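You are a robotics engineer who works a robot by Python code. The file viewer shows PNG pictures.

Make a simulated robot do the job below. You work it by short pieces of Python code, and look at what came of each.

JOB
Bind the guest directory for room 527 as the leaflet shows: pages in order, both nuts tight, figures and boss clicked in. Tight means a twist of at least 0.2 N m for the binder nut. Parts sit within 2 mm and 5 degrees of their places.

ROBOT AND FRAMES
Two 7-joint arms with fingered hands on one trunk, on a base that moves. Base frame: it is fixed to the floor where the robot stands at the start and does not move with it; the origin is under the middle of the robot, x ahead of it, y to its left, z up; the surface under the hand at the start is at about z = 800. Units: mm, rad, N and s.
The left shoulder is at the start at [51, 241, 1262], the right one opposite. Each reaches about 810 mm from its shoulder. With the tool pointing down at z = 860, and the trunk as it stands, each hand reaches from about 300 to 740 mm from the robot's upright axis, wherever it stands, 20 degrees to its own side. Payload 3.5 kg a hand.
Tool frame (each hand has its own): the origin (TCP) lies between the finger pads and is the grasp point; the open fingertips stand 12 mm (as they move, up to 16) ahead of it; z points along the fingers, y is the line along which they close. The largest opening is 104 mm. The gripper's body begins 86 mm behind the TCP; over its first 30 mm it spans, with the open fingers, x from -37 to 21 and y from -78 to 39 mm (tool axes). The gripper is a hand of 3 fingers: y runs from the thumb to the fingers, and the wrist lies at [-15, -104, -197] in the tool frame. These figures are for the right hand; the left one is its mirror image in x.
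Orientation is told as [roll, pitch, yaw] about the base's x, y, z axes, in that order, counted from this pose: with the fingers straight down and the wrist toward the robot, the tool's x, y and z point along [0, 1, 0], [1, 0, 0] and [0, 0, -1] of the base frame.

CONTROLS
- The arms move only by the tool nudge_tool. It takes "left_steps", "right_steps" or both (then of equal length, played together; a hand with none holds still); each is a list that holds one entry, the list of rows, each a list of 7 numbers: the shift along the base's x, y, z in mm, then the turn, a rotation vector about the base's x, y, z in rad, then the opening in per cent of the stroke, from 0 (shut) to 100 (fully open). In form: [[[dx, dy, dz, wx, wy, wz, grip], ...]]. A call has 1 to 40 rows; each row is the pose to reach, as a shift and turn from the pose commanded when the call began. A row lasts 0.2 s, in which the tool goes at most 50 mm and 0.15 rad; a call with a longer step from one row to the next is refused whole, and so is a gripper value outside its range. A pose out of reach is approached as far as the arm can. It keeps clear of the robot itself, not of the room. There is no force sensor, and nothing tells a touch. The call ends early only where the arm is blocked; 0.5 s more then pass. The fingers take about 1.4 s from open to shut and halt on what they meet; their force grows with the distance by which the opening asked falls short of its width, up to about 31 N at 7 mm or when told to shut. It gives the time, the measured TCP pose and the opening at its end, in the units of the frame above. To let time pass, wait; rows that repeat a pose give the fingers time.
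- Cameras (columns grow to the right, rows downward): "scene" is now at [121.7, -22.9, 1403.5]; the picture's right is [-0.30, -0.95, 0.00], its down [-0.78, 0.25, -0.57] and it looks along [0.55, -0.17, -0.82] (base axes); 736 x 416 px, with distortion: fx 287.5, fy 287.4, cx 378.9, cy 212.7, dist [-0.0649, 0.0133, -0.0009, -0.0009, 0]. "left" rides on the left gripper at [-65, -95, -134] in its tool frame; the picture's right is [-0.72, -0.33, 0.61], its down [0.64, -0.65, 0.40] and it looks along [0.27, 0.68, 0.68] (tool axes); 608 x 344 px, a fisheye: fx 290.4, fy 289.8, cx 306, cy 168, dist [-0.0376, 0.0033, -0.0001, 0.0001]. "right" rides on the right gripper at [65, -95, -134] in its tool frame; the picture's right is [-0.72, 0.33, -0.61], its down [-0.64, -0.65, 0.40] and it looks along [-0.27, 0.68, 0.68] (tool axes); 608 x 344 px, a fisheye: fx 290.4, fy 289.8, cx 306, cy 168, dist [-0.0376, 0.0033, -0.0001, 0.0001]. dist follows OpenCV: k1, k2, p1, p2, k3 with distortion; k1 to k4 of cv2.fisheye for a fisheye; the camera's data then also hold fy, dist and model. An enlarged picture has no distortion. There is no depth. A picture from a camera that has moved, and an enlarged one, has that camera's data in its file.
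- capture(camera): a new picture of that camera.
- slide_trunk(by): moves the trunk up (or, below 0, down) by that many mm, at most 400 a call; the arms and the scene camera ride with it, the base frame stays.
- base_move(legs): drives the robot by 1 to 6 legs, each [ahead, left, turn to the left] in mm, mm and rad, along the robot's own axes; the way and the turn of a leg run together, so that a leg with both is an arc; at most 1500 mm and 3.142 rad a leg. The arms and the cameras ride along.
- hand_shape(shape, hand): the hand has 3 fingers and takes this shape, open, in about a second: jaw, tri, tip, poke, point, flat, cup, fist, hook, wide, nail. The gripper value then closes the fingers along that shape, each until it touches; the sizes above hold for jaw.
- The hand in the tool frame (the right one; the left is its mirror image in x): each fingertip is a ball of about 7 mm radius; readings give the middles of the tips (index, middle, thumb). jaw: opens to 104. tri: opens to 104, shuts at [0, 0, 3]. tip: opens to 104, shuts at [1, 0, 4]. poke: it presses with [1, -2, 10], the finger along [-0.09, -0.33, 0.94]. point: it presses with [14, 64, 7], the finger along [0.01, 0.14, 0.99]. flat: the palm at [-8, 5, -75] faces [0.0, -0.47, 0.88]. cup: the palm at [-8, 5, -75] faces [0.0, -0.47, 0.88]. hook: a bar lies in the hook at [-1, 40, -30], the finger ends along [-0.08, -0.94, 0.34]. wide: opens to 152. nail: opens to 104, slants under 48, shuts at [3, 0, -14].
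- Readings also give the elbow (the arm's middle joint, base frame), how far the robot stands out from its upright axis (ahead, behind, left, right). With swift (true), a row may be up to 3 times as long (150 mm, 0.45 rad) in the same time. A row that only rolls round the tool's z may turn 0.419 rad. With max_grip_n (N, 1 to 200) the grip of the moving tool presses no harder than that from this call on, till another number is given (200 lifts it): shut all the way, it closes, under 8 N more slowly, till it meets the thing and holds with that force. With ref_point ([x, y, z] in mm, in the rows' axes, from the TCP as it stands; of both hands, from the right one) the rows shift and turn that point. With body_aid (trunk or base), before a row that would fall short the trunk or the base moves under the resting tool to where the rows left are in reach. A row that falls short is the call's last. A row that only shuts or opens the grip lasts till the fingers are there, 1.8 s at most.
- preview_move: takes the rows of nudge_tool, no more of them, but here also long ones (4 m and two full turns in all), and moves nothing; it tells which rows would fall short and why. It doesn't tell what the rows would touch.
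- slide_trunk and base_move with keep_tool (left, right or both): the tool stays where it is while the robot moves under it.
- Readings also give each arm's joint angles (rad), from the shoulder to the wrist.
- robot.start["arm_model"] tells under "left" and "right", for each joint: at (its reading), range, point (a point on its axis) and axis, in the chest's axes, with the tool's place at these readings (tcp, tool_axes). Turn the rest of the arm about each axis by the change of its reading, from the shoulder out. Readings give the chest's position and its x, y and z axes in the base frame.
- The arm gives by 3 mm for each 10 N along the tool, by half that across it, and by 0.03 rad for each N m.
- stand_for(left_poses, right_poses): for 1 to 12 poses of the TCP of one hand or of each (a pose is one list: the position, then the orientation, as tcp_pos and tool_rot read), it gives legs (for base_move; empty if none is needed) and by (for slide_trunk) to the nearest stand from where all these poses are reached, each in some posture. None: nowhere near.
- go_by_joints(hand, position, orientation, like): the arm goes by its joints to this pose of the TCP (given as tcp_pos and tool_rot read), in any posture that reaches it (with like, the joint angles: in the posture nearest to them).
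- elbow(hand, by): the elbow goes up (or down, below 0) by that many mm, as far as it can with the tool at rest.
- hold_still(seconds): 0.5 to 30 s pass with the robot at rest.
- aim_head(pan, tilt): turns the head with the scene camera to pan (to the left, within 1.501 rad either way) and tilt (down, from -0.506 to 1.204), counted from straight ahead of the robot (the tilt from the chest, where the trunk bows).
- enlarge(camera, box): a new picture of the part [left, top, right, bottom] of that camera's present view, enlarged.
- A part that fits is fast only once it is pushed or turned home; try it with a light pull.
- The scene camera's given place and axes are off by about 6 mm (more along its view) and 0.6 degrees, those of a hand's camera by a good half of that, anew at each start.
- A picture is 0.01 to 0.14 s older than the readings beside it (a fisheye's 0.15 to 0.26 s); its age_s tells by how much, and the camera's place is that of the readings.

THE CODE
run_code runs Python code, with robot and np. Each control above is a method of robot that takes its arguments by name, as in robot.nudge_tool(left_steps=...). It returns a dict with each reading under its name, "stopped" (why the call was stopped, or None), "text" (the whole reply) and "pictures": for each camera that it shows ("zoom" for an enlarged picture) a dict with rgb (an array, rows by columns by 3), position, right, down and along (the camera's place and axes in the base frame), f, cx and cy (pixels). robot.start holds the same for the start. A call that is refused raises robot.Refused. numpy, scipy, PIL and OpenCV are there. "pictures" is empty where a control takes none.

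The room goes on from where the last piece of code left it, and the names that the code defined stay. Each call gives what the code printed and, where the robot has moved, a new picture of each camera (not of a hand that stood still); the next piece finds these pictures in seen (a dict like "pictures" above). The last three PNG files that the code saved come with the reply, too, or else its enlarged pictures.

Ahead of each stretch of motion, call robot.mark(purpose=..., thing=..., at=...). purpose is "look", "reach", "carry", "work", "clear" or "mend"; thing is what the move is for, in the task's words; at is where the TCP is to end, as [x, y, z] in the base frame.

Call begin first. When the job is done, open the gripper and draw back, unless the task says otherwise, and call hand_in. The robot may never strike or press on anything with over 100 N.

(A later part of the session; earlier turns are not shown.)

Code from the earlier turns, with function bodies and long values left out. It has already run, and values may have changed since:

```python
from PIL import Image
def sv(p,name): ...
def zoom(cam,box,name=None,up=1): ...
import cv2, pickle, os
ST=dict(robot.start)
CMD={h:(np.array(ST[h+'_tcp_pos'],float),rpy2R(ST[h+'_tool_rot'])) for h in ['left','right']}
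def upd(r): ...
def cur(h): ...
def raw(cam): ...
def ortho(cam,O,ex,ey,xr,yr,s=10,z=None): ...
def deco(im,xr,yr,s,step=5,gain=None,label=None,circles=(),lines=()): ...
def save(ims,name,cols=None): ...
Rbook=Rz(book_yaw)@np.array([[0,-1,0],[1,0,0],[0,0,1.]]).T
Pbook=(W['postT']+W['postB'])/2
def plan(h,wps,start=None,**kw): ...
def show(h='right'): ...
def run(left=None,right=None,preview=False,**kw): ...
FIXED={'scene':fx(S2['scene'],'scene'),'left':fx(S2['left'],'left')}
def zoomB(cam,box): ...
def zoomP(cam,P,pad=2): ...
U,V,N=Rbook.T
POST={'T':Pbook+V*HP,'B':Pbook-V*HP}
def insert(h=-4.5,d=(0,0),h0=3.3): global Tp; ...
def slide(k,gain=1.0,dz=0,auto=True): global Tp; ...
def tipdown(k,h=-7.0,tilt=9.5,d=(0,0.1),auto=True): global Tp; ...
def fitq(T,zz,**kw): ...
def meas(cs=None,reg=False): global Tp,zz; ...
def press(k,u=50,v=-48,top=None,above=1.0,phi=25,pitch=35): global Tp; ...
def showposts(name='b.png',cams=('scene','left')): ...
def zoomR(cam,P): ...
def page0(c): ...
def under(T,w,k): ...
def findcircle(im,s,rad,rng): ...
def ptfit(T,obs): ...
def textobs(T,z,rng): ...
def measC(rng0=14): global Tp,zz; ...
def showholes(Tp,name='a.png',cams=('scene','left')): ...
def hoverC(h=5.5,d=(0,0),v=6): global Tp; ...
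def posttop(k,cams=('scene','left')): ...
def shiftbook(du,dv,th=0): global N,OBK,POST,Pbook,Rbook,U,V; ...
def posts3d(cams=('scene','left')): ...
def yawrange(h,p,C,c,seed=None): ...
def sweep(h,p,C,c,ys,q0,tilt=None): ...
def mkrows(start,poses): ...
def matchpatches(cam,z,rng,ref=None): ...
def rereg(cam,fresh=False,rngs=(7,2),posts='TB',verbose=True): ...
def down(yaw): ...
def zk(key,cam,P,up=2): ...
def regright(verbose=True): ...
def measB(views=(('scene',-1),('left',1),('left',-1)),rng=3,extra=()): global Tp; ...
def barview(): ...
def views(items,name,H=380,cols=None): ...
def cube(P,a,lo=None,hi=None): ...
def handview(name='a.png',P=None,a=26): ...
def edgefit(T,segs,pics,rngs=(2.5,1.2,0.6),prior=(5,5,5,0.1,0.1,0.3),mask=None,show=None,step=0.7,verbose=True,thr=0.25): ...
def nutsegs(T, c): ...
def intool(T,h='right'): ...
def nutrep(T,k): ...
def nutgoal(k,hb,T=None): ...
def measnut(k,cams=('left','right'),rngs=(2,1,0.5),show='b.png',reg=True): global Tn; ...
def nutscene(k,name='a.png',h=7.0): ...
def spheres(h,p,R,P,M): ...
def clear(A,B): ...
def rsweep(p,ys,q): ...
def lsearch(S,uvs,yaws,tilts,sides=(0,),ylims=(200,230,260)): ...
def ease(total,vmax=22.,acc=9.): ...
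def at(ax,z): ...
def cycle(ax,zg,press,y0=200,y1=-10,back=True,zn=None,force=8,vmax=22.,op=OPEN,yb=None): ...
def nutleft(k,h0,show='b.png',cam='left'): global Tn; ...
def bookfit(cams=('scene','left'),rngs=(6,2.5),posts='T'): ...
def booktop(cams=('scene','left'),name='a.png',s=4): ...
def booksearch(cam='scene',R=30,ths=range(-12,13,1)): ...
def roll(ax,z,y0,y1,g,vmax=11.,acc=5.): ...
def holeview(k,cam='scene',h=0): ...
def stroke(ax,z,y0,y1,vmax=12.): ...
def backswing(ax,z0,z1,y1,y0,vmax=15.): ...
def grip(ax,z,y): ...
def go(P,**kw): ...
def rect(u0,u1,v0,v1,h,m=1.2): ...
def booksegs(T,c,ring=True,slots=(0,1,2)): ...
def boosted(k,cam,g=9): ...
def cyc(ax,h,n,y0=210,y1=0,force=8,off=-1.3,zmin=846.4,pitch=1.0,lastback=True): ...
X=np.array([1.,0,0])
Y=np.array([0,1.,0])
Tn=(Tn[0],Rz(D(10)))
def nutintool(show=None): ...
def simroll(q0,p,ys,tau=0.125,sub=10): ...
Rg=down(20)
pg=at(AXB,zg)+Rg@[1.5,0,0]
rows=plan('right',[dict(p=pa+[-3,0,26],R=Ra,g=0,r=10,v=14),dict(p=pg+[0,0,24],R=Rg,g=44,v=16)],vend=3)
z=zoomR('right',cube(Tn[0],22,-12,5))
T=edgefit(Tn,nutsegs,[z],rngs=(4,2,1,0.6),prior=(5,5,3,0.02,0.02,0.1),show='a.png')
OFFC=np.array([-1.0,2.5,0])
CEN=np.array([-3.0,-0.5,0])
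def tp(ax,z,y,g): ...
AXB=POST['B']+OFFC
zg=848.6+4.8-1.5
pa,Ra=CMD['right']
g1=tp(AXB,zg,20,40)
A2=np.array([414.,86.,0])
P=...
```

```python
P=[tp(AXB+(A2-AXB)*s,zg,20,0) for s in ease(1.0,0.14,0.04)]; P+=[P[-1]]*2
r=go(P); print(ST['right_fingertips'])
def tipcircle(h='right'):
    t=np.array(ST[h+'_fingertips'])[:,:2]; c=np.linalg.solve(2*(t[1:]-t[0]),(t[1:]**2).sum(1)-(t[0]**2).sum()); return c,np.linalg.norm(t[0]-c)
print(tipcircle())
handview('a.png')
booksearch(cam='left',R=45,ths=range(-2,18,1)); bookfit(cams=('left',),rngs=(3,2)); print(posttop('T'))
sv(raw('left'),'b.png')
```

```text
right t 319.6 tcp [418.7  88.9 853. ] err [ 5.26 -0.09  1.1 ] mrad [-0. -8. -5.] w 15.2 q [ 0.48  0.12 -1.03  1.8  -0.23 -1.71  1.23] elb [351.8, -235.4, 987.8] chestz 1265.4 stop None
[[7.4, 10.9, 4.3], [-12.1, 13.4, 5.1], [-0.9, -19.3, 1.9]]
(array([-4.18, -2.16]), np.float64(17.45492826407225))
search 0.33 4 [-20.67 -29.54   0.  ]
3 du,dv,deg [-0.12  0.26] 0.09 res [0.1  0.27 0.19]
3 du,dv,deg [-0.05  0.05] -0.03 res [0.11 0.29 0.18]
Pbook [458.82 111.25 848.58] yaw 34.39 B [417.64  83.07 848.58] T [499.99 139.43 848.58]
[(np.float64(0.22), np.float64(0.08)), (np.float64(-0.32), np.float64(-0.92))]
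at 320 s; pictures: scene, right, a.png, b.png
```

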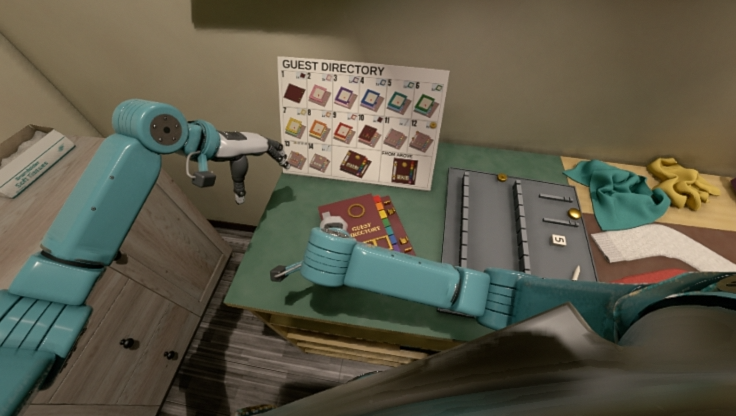

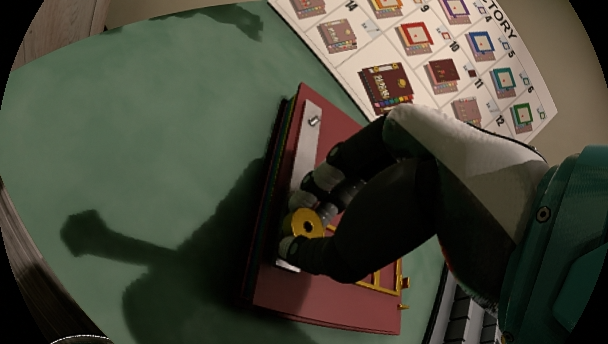

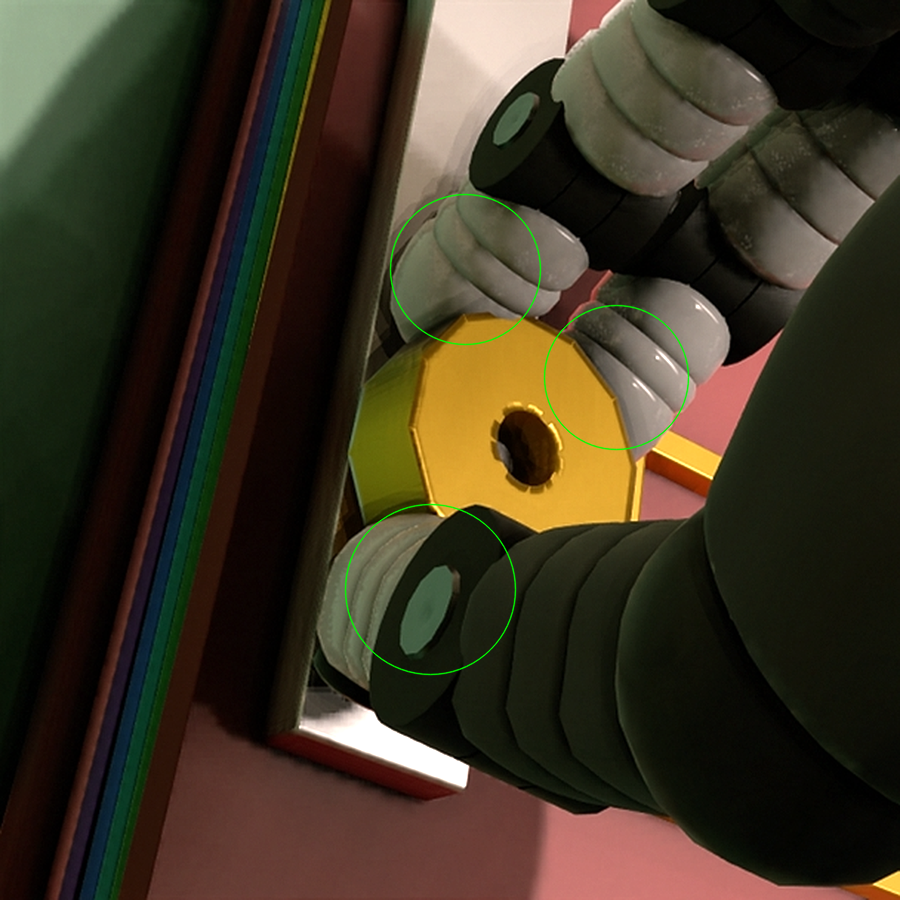

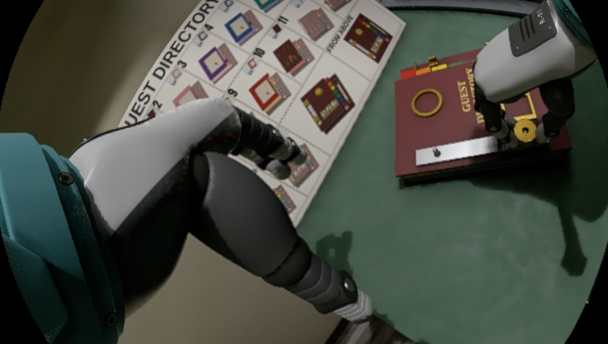

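```python
OFFC=np.array([-0.3,2.2,0]); CEN=np.array([-2.6,-0.5,0]); AXB=POST['B']+OFFC; OPEN=40
def rollc(ax,z0,z1,y0,y1,g,vmax,acc,gend=None):
    A=ease(y1-y0,vmax,acc); return [tp(ax,z0+(z1-z0)*a/A[-1],y0+a,g if gend is None or i<len(A)-2 else gend) for i,a in enumerate(A)]
def tryrun(P,**kw):
    try: return go(P,**kw)
    except robot.Refused as e:
        print('refused:',str(e)[:200]); return None
P=[tp(AXB,zg,20,OPEN)]*3+rollc(AXB,zg,zg,20,195,OPEN,13,5,34); P+=[P[-1]]
robot.mark(purpose='work',thing='first binder nut',at=[float(x) for x in P[-1][0]])
r=tryrun(P,max_grip_n=10)
if r:
    print(ST["right joints allow a turn about the tool's z of"]); bookfit(cams=('scene',),rngs=(4,2)); nutleft('B',4.8,None); nutintool('a.png')
```

```text
right t 324.1 tcp [417.6  82.3 852.1] err [ 0.07 -0.32  0.2 ] mrad [ 0. -1.  2.] w 34.3 q [ 1.14  0.07 -1.37  0.91  1.65 -1.64 -2.  ] elb [455.1, -142.1, 1115.5] chestz 1265.5 stop None
[3.665, -1.222]
8 du,dv,deg [0.4  0.14] 0.09 res [0.14 0.12 0.05 0.02 0.07 0.15 1.73 0.44]
8 du,dv,deg [ 0. -0.] 0.0 res [0.14 0.12 0.05 0.02 0.08 0.16 1.72 0.43]
Pbook [459.16 111.   848.58] yaw 34.48 B [418.02  82.74 848.58] T [500.29 139.25 848.58]
edgefit n [137] inl 0.9 med 0.066
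nut top rel. post top [ 0.07 -0.55  4.78] bottom [ 0.06 -0.13 -4.36] lean u,v deg [ 0.08 -2.62] corner dir 18.8
height if centred 5.1 across [-0.11 -0.51]
edgefit n [126] inl 0.78 med 0.057
in tool [-1.78 -2.01 -3.77] tilt(deg) about tool x,y [0.07 1.64] corner dir 19.0
at 324 s; pictures: scene, right, a.png
```

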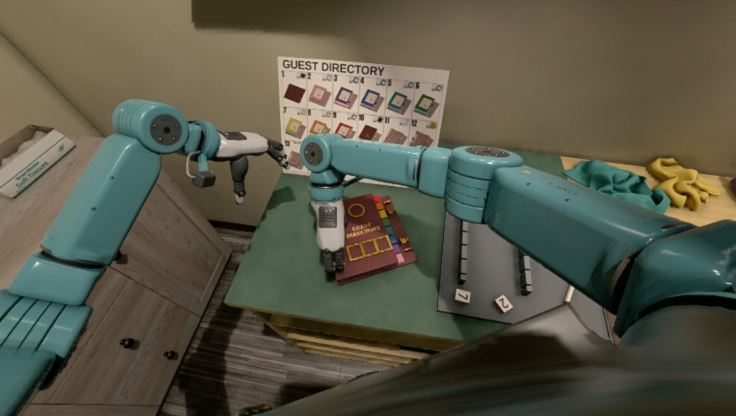

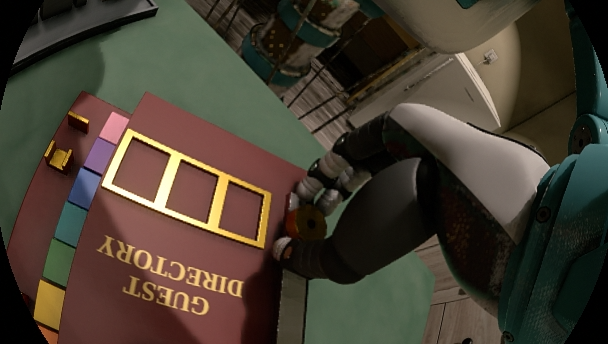

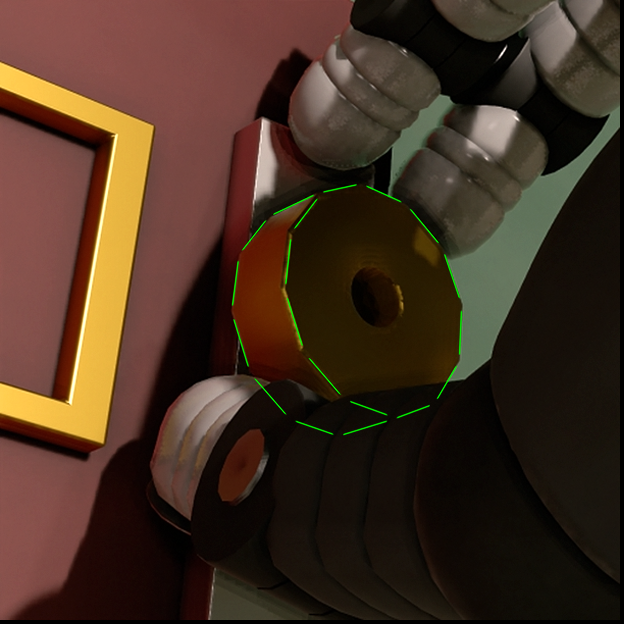

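```python
def quiet(f,*a,**k):
    import io,contextlib
    b=io.StringIO()
    with contextlib.redirect_stdout(b): r=f(*a,**k)
    return r,b.getvalue()
def cyc2(k,h,n,y0=195,y1=15,force=10,off=-1.2,zmin=846.4,vf=11.,vb=13.,lastback=True,elbmax=1135):
    global AXC
    dh=(y0-y1)/360
    for i in range(n):
        ax=POST[k]+OFFC; z=max(848.6+h+off,zmin); z1=max(848.6+h-dh+off,zmin)
        r,o=quiet(go,[tp(ax,z,y0,0)]*4,max_grip_n=force); w0=ST['right_grip_width']
        if not 12<w0<25: print('bad grip',o); return h
        P=rollc(ax,z,z1,y0,y1,0,vf,4.5); r,o=quiet(go,P+[P[-1]]); w1=ST['right_grip_width']; c,rr=tipcircle(); e1=cur('right')[0]-CMD['right'][0]; q1=np.array(ST['right_joint angles']); h-=dh
        if r['stopped'] or not 12<w1<25 or abs(c[0]+2.5)>5.5: print('bad stroke',o,c); return h
        if not lastback and i==n-1: print('w',w0,w1,'centre',c,'err',e1,'h',round(h,2)); return h
        P=[tp(ax,z1,y1,OPEN)]*3+rollc(ax,z1,z1,y1,y0,OPEN,vb,5,34); r,o=quiet(go,P+[P[-1]])
        B0=POST[k].copy(); V0=V.copy(); _,o2=quiet(bookfit,cams=('scene',),rngs=(5,2)); d=POST[k]-B0; dth=np.degrees(np.arcsin(np.cross(V0,V)[2]))
        print('t',ST['time'],'w',w0,w1,'centre',c.round(1),'err',e1.round(1),'q6',q1[5],'elb',ST['right_elbow'][2],'book',d[:2].round(1),round(dth,2),'h',round(h,2))
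        if r['stopped'] or 'too few' in o2 or np.linalg.norm(d)>2.5 or abs(dth)>1.2 or ST['right_elbow'][2]>elbmax: print('stop',o,o2); return h
    return h
hB=4.9
hB=cyc2('B',hB,2)
nutleft('B',hB,'b.png'); save([boosted('B','left',5)],'a.png')
```

```text
bad stroke right t 329.6 tcp [417.7  90.  854.8] err [0.17 2.41 3.  ] mrad [ 2. -1.  2.] w 6.6 q [ 0.5   0.1  -1.04  1.77 -0.23 -1.76  1.31] elb [350.2, -226.8, 990.9] chestz 1264.9 stop None
 [-1.5   8.68]
edgefit n [87] inl 0.74 med 0.126
nut top rel. post top [ 3.19  2.6  -2.53] bottom [  3.64   2.3  -11.67] lean u,v deg [-2.83  1.88] corner dir 13.7
height if centred 1.91 across [0.62 3.11]
at 331 s; pictures: scene, right, b.png, a.png
```

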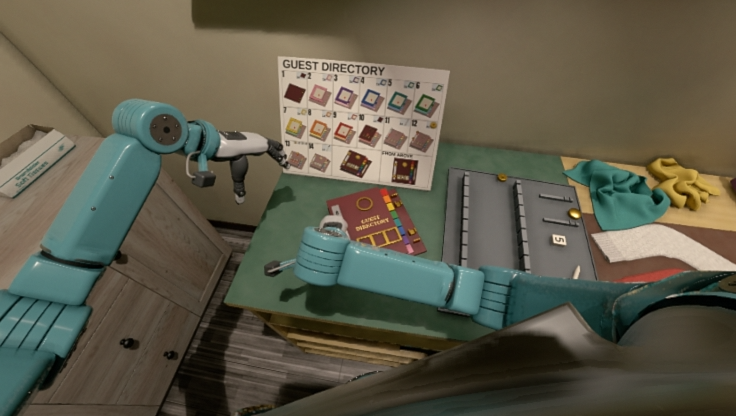

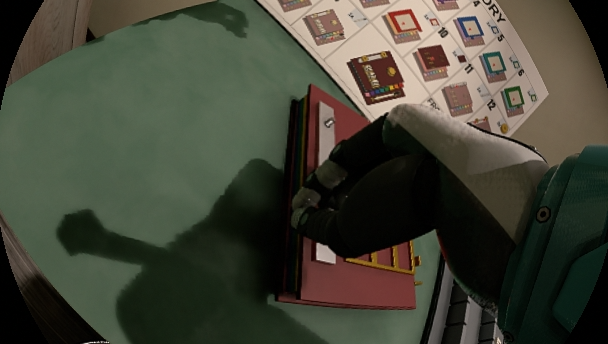

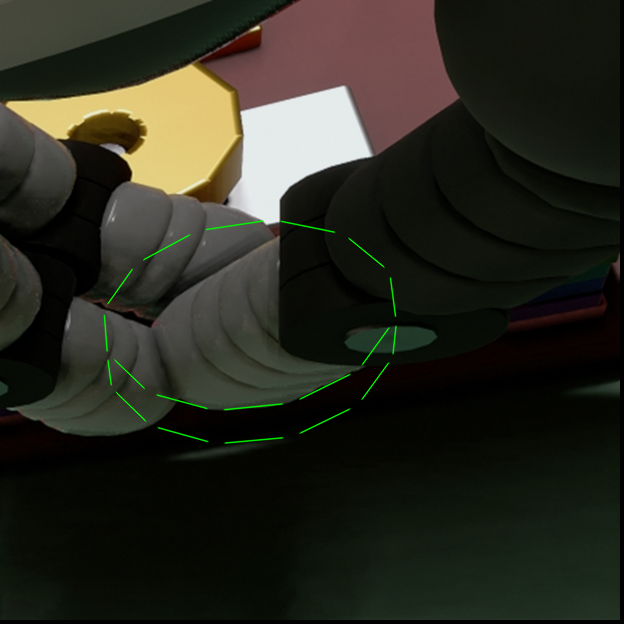

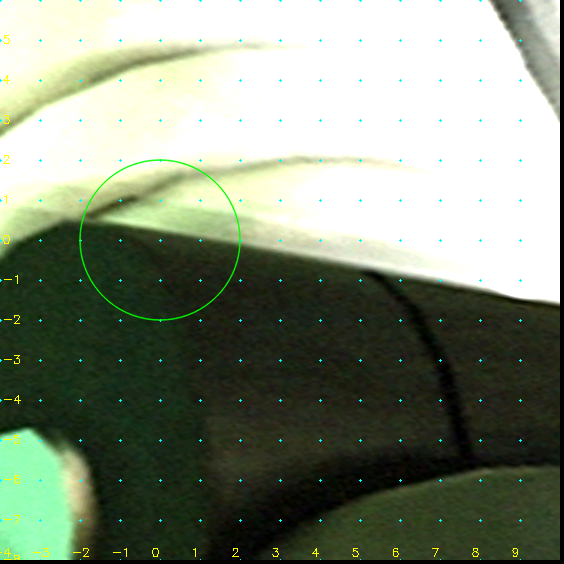

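```python
booksearch(cam='scene',R=45,ths=range(-10,14,1)); bookfit(cams=('scene','left'),rngs=(3,2)); print(posttop('T'))
z=zoomB('scene',[425,55,465,85]); sv(z,'c.png')
save([deco(ortho('scene',np.array([0,0,803.]),-Y,X,(-400,150),(330,760),2.2),(-400,150),(330,760),2.2,50)],'a.png')
z2=zoomP('left',cube(cur('right')[0]+[12,0,0],32,-20,10)); Image.fromarray(deco(cv2.resize(z2['rgb'],None,fx=1.3,fy=1.3,interpolation=cv2.INTER_CUBIC),(0,1),(0,1),1,5,gain=2.0)).save('b.png')
print(ST['right_fingertips'],(POST['B']-cur('right')[0])@cur('right')[1])
```

```text
search 0.94 2 [26.59 10.92  0.  ]
10 du,dv,deg [-0.1  0.6] -0.27 res [0.2  0.18 0.17 0.17 0.24 0.45 0.17 0.18 0.27 0.61]
10 du,dv,deg [-0.02 -0.02] 0.01 res [0.2  0.21 0.14 0.14 0.23 0.4  0.15 0.14 0.25 0.6 ]
Pbook [483.61  95.7  848.58] yaw 36.22 B [443.35  66.22 848.58] T [523.87 125.18 848.58]
[(np.float64(0.28), np.float64(-0.62)), (np.float64(-0.22), np.float64(-0.12))]
[[6.4, 12.3, 2.1], [-10.1, 7.4, 2.7], [0.8, 0.3, -0.5]] [-29.66  18.55   6.2 ]
at 331 s; pictures: c.png, a.png, b.png
```

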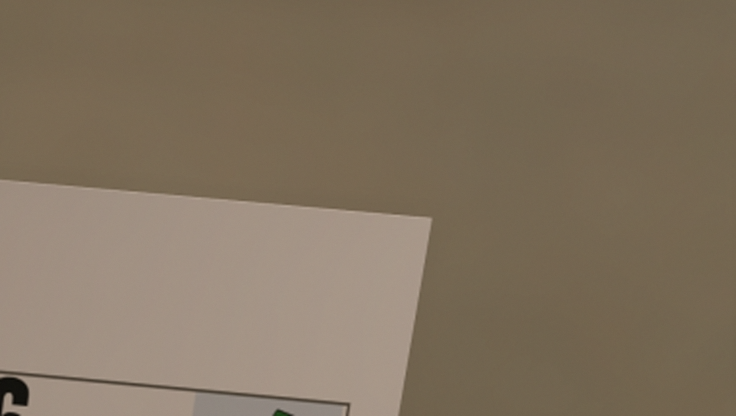

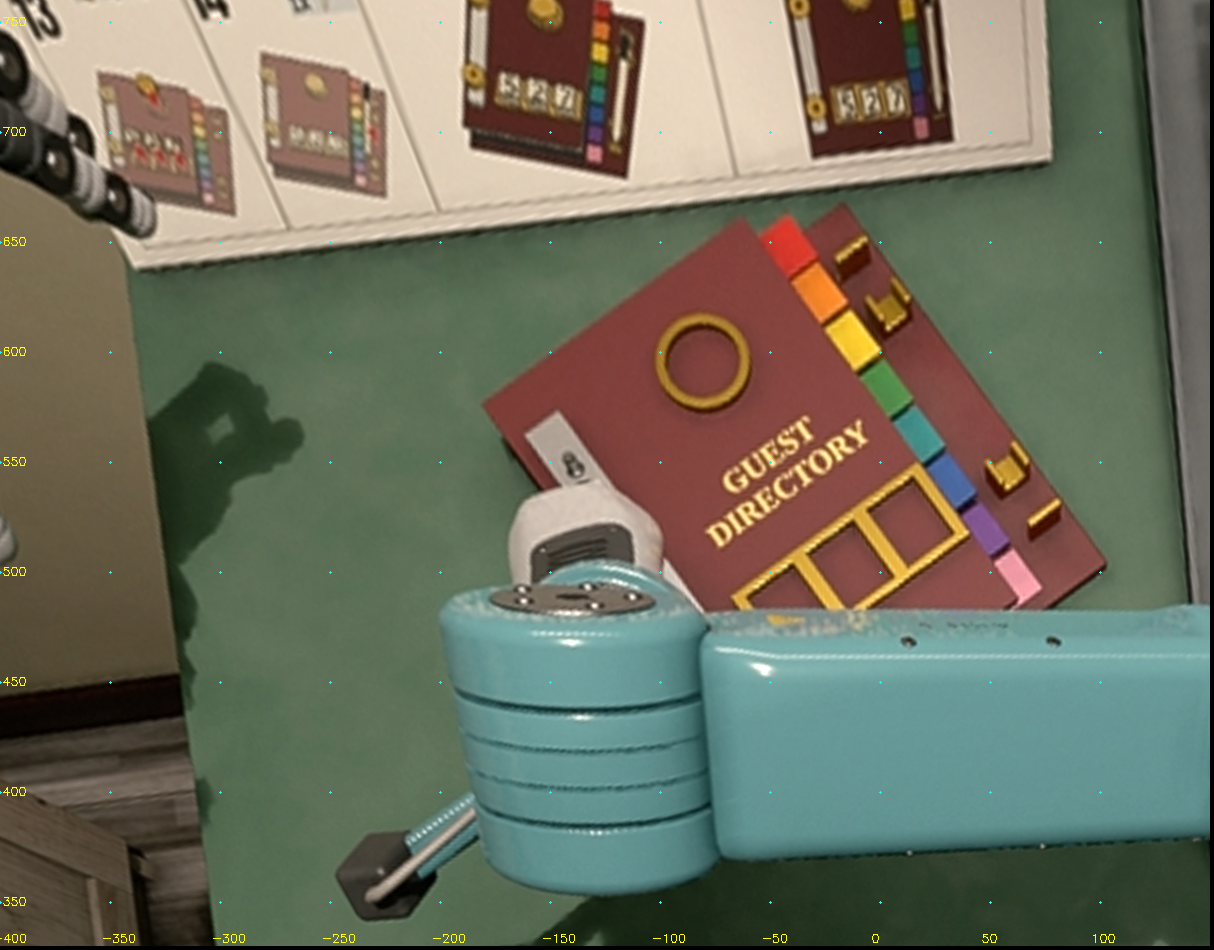

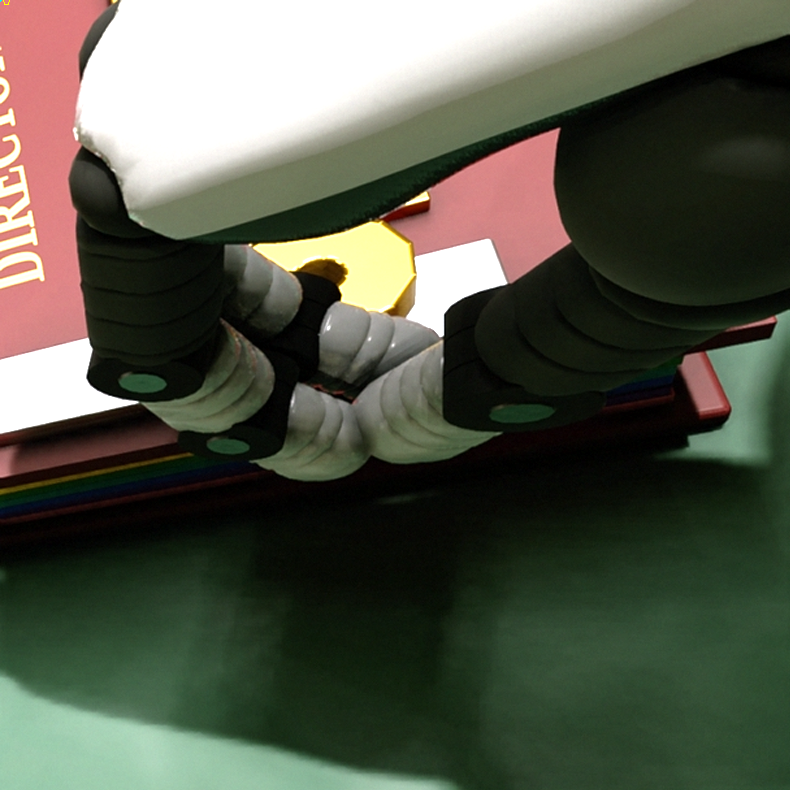

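```python
AXB=POST['B']+OFFC; pa,Ra=CMD['right']; zg=848.6+4.7-1.5
g1=tp(AXB,zg,12,42)
robot.mark(purpose='mend',thing='first binder nut',at=[float(x) for x in g1[0]])
rows=plan('right',[dict(p=pa+[-2,2,27],R=Ra,g=0,r=10,v=14),dict(p=g1[0]+[0,0,24],R=g1[1],g=44,v=12)],vend=3); rows+=[rows[-1]]*2
r=run(right=rows,max_grip_n=16)
bookfit(cams=('left','scene'),rngs=(3,2)); 
nutleft('B',4.6,'b.png')
p,R=cur('right'); z=zoomR('right',cube(Tn[0],22,-12,5)); T=edgefit(Tn,nutsegs,[z],rngs=(4,2,1,0.6),prior=(5,5,3,0.02,0.02,0.1)); intool(T); NUTT=R.T@(T[0]-p)
save([boosted('B','left',2)],'a.png')
```

```text
right t 332.3 tcp [443.1  71.6 874.1] err [ 0.1   0.53 -1.7 ] mrad [-2. -0.  2.] w 44.9 q [ 0.52  0.14 -0.99  1.84 -0.19 -1.82  1.29] elb [369.5, -232.9, 997.5] chestz 1265.0 stop None
6 du,dv,deg [-0.22 -0.07] 0.09 res [0.17 0.12 0.06 0.65 0.27 0.34]
6 du,dv,deg [ 0. -0.] -0.0 res [0.17 0.12 0.06 0.6  0.27 0.32]
Pbook [483.43  95.84 848.58] yaw 36.31 B [443.22  66.29 848.58] T [523.64 125.38 848.58]
edgefit n [144] inl 0.91 med 0.048
nut top rel. post top [ 0.27 -0.02  4.31] bottom [ 0.18  0.03 -4.84] lean u,v deg [ 0.6  -0.31] corner dir 14.8
height if centred 4.7 across [0.   0.02]
edgefit n [125] inl 0.8 med 0.051
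in tool [-3.69 -1.41 21.44] tilt(deg) about tool x,y [0.26 1.15] corner dir 16.3
at 332 s; pictures: scene, right, b.png, a.png
```

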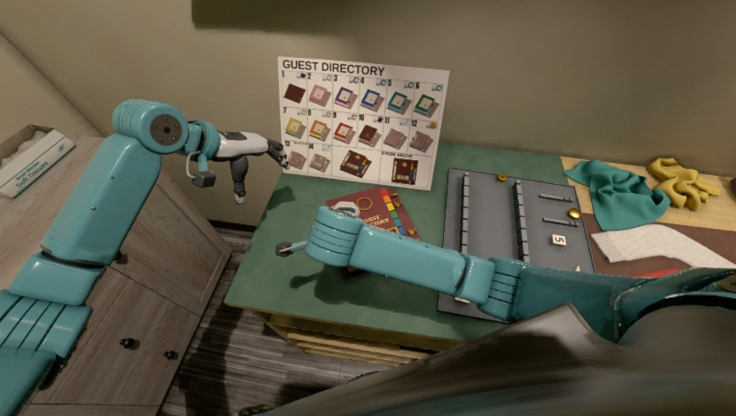

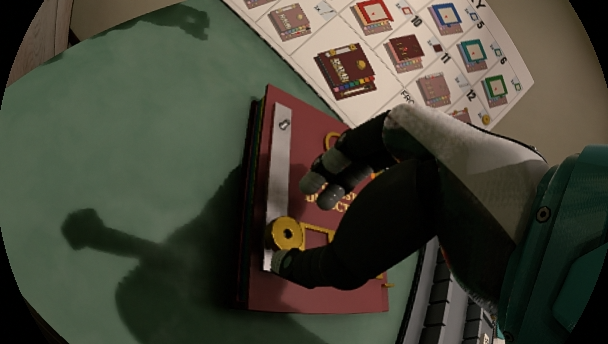

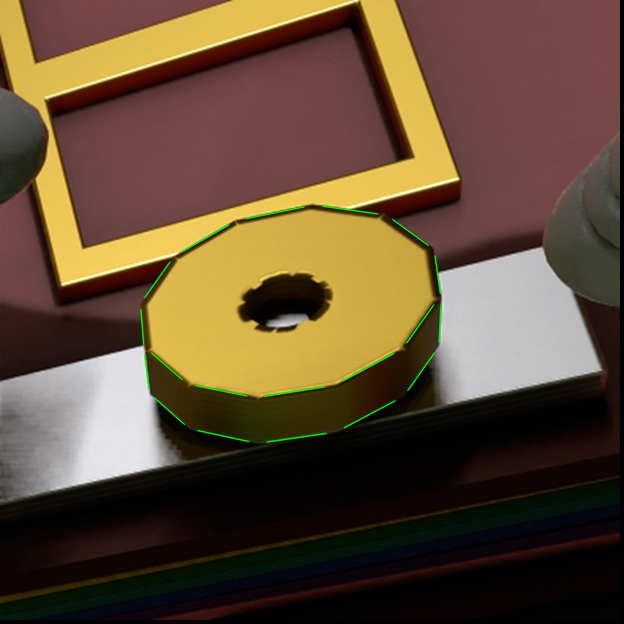

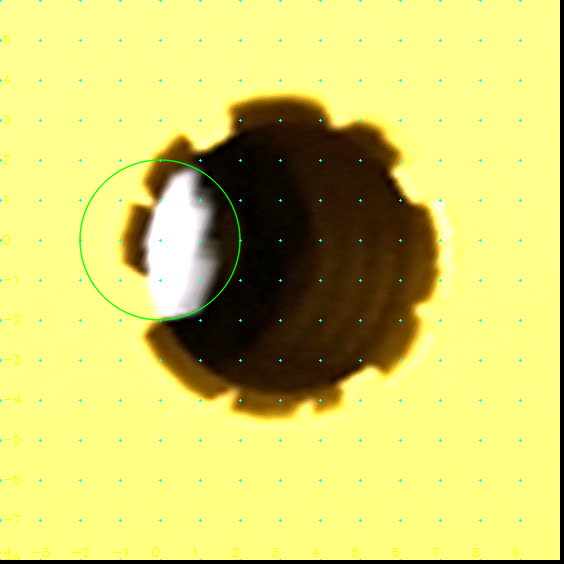

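```python
z=zoom('scene',[345,148,425,190],'a.png',2)
z=zoom('scene',[405,112,442,152],'b.png',2)
z=zoomR('right',cube(POST['B'],20,-18,6)); Image.fromarray(deco(cv2.resize(z['rgb'],None,fx=1.6,fy=1.6,interpolation=cv2.INTER_CUBIC),(0,1),(0,1),1,5,gain=1.8)).save('c.png')
```

```text
at 332 s; pictures: a.png, b.png, c.png
```

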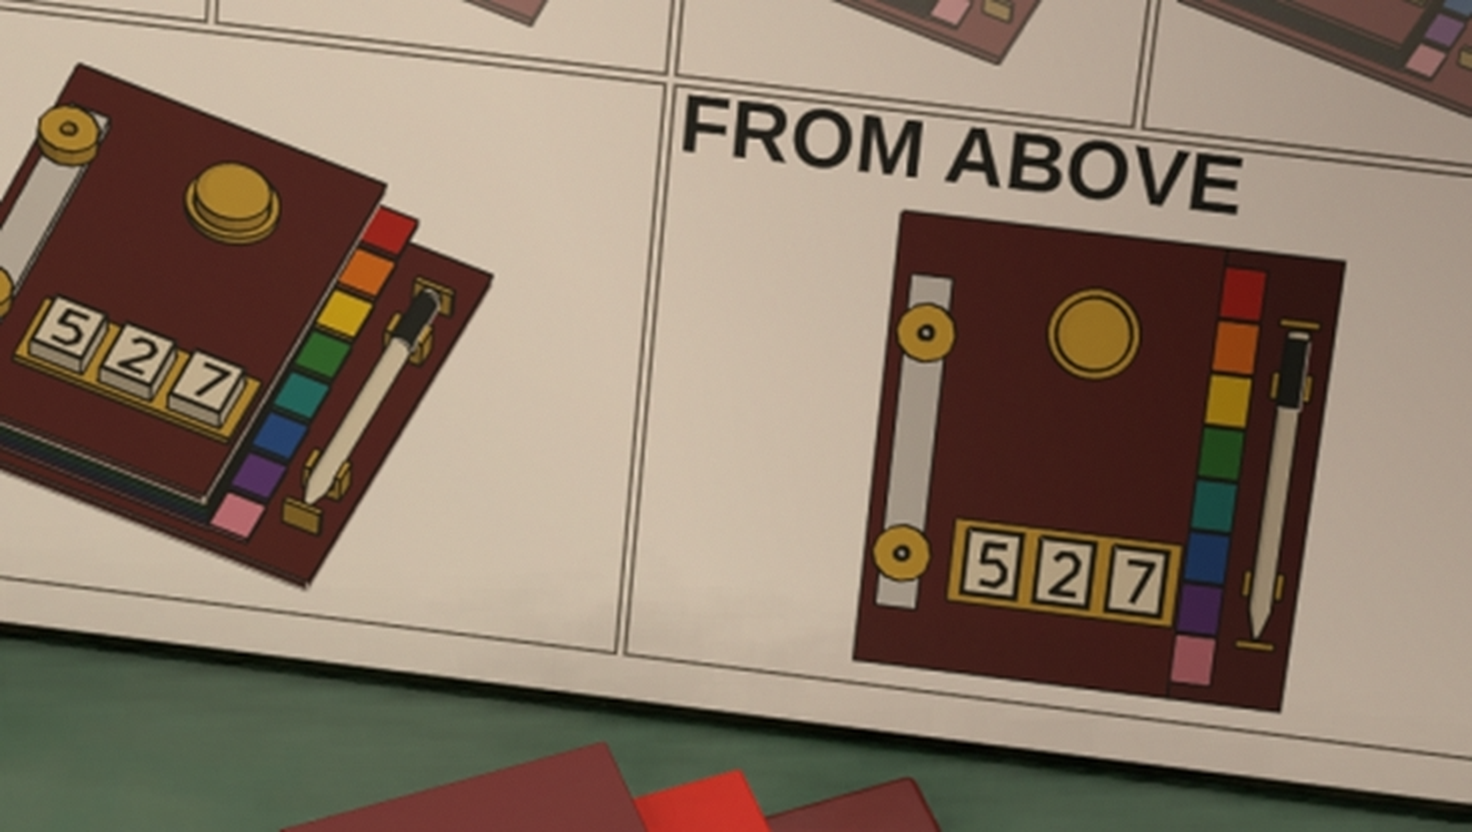

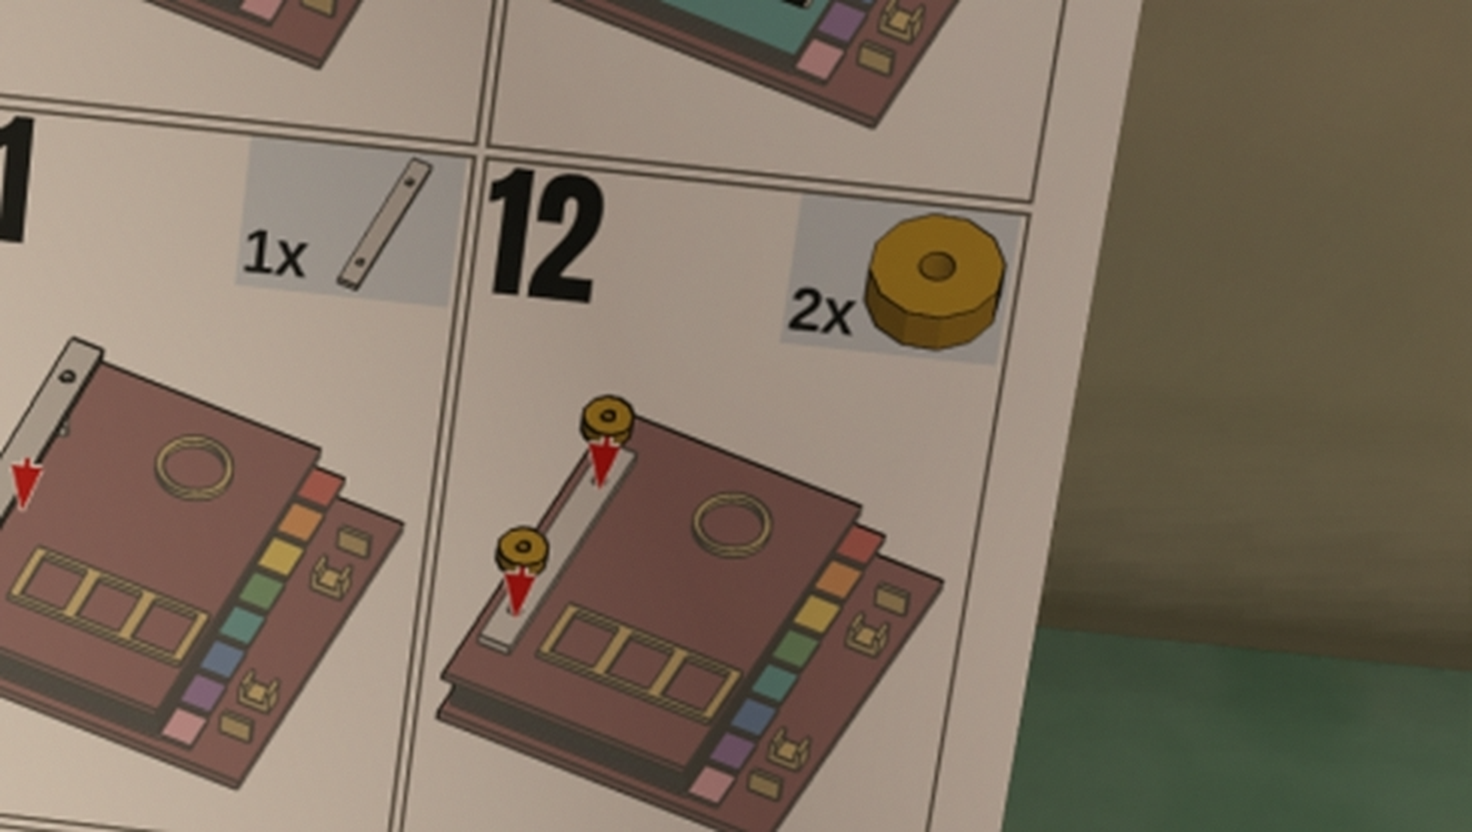

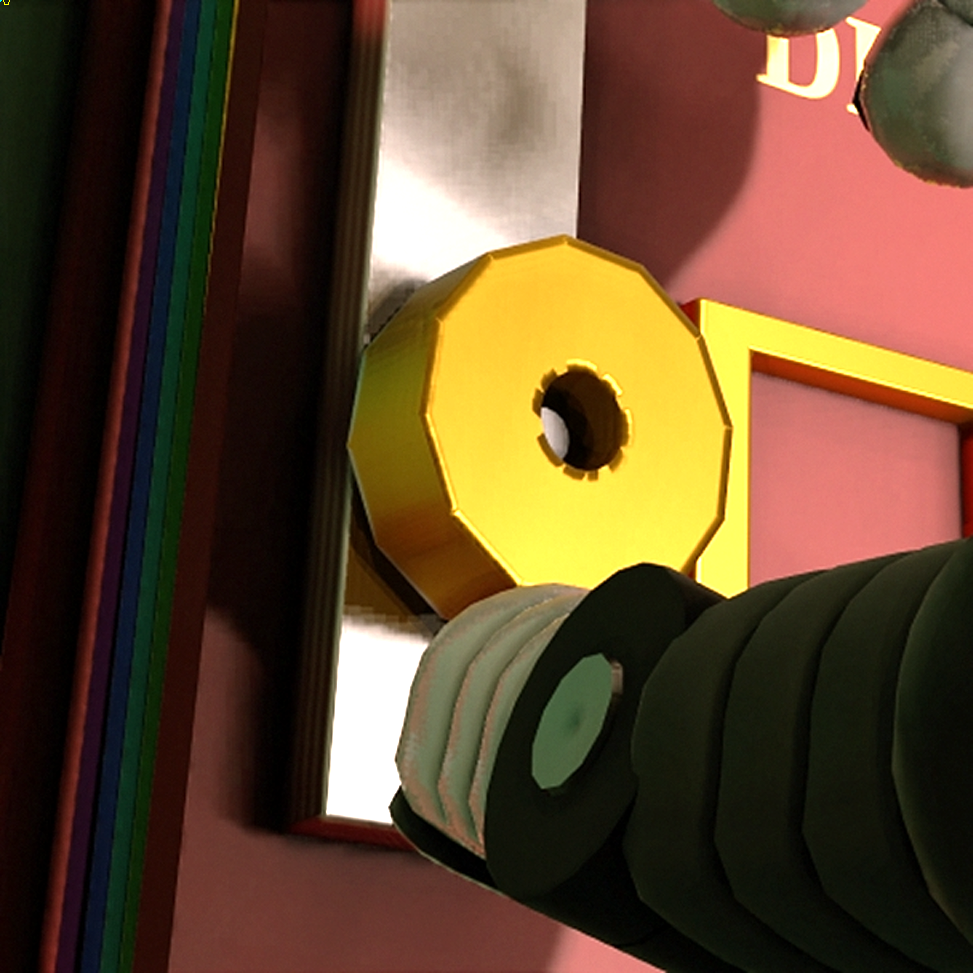

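```python
def barsegs(T,c): return rect(-9,9,-74,74,0,1.0)[2:3]+[((-9,-25,0),(-9,72,0)),((9,-25,0),(9,72,0))]
FIXED.pop('right',None); regright()
zs_=[zoomP(c,[Pbook+Rbook@[a,b,-11] for a in(-14,14) for b in(-28,78)]) for c in ('left','scene')]
Tb=edgefit((Pbook+[0,0,-10.5],Rbook),barsegs,zs_,rngs=(1.5,0.8,0.5),prior=(3,3,5,0.002,0.002,0.02),show='a.png',step=1.5); print('bar top',(Tb[0]-Pbook)@Rbook)
print(posts3d.__name__, posttop('T'))
ims=[]
for c in ('left','scene','right'):
    z=zoomP(c,cube(POST['T'],8,-14,2)); d=(POST['T']-z['position']); d[2]=0; d/=np.linalg.norm(d); ex=np.cross(d,[0,0,1.])
    ims.append(deco(ortho(c,POST['T'],ex,np.array([0,0,1.]),(-8,8),(-24,6),28,z),(-8,8),(-24,6),28,2,label=c))
    dd=POST['T']-z['position']; print(c,'horizontal/vertical',np.linalg.norm(dd[:2])/-dd[2])
save(ims,'b.png')
```

```text
right: too few 0
edgefit n [138, 38] inl 0.9 med 0.015
bar top [  0.25   0.92 -10.33]
posts3d [(np.float64(-1.88), np.float64(1.92)), (np.float64(-0.18), np.float64(-0.12))]
left horizontal/vertical 0.732280136260982
scene horizontal/vertical 0.7328086879675585
right horizontal/vertical 1.2191175196459003
at 332 s; pictures: a.png, b.png
```

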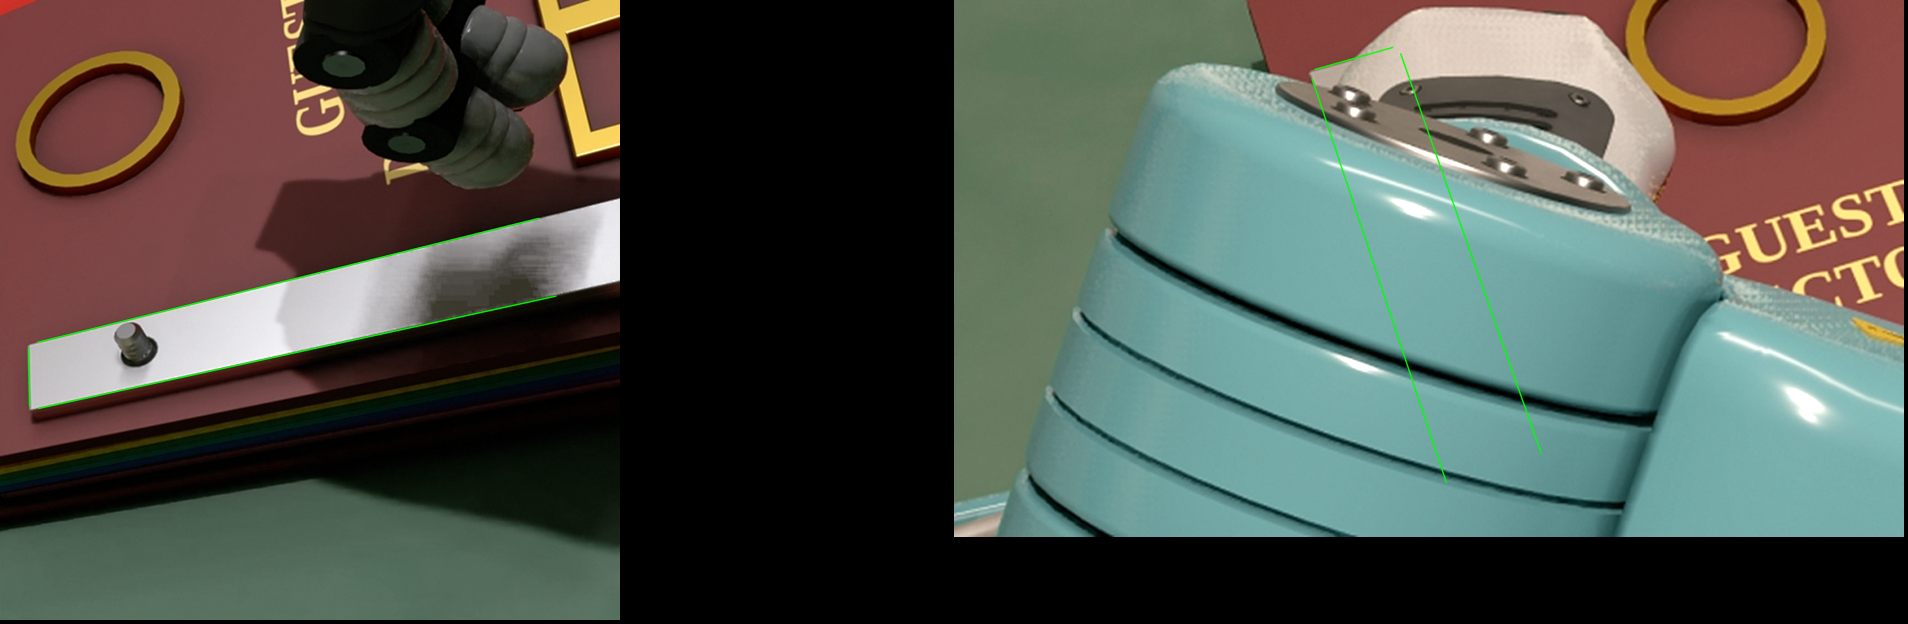

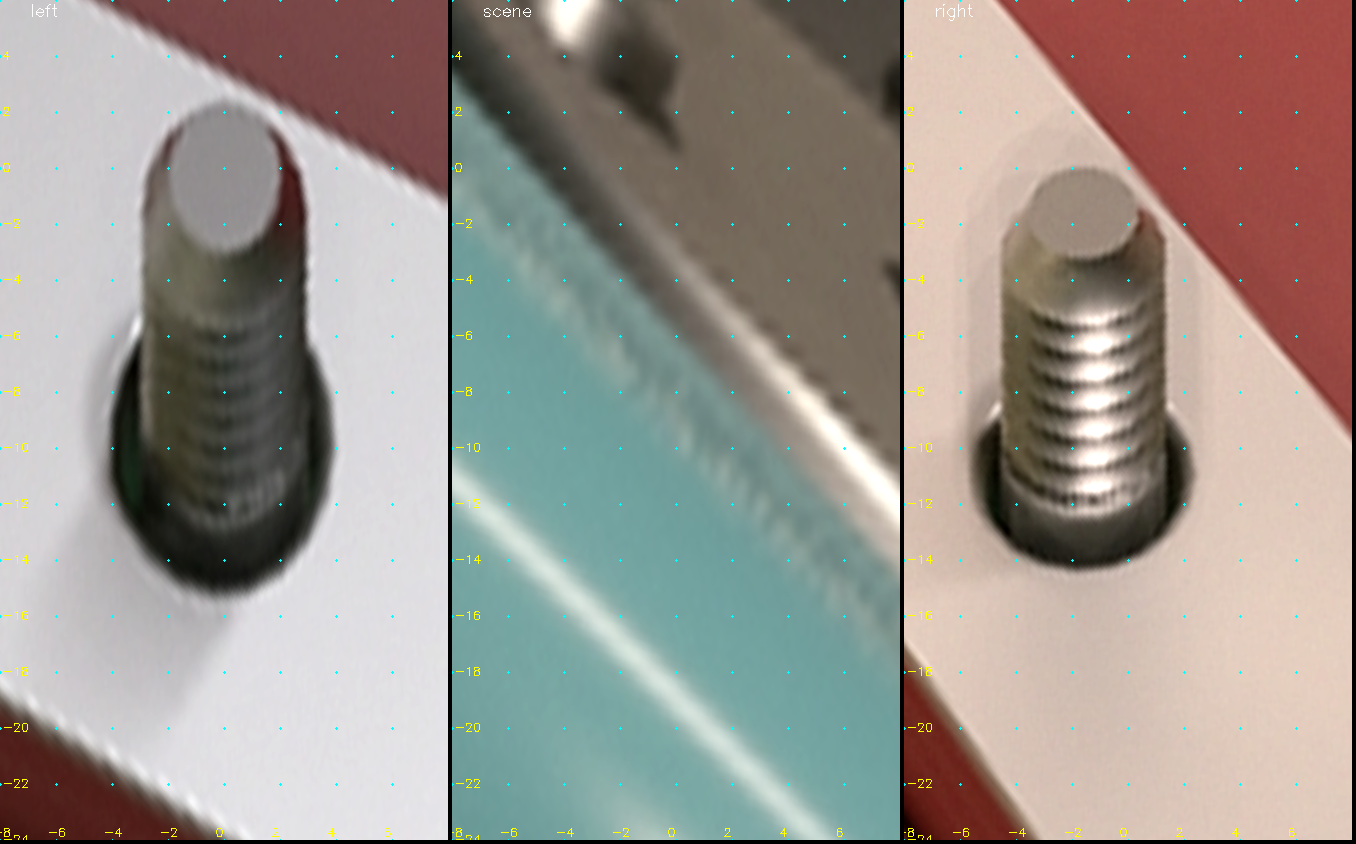

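```python
FIXED.pop('right',None)
pa,Ra=CMD['right']; p1=pa+Ra@[-2.7,-0.6,0]; p1[2]=852.3
GN=16.5
P=[(pa+(p1-pa)*np.array([min(1,s*1.6),min(1,s*1.6),s]),Ra,g) for s,g in ((0.25,42),(0.6,38),(0.9,34),(1.0,32))]+[(p1,Ra,GN)]*4
d=np.array([-37.5,5.3,0])
robot.mark(purpose='mend',thing='guest directory, by its first nut',at=[float(x) for x in p1+d])
r=go(P,max_grip_n=16); print(ST['right_fingertips'],tipcircle())
handview('a.png')
```

```text
right t 335.2 tcp [442.5  67.  852.5] err [-0.48 -1.3   0.2 ] mrad [-2. -0.  2.] w 19.1 q [ 0.49  0.16 -1.    1.8  -0.21 -1.76  1.31] elb [363.3, -241.9, 991.0] chestz 1265.0 stop None
[[6.2, 13.7, 2.7], [-10.6, 13.3, 1.7], [-0.5, -14.0, 1.5]] (array([-1.9,  1. ]), np.float64(15.064904127827397))
at 335 s; pictures: scene, right, a.png
```

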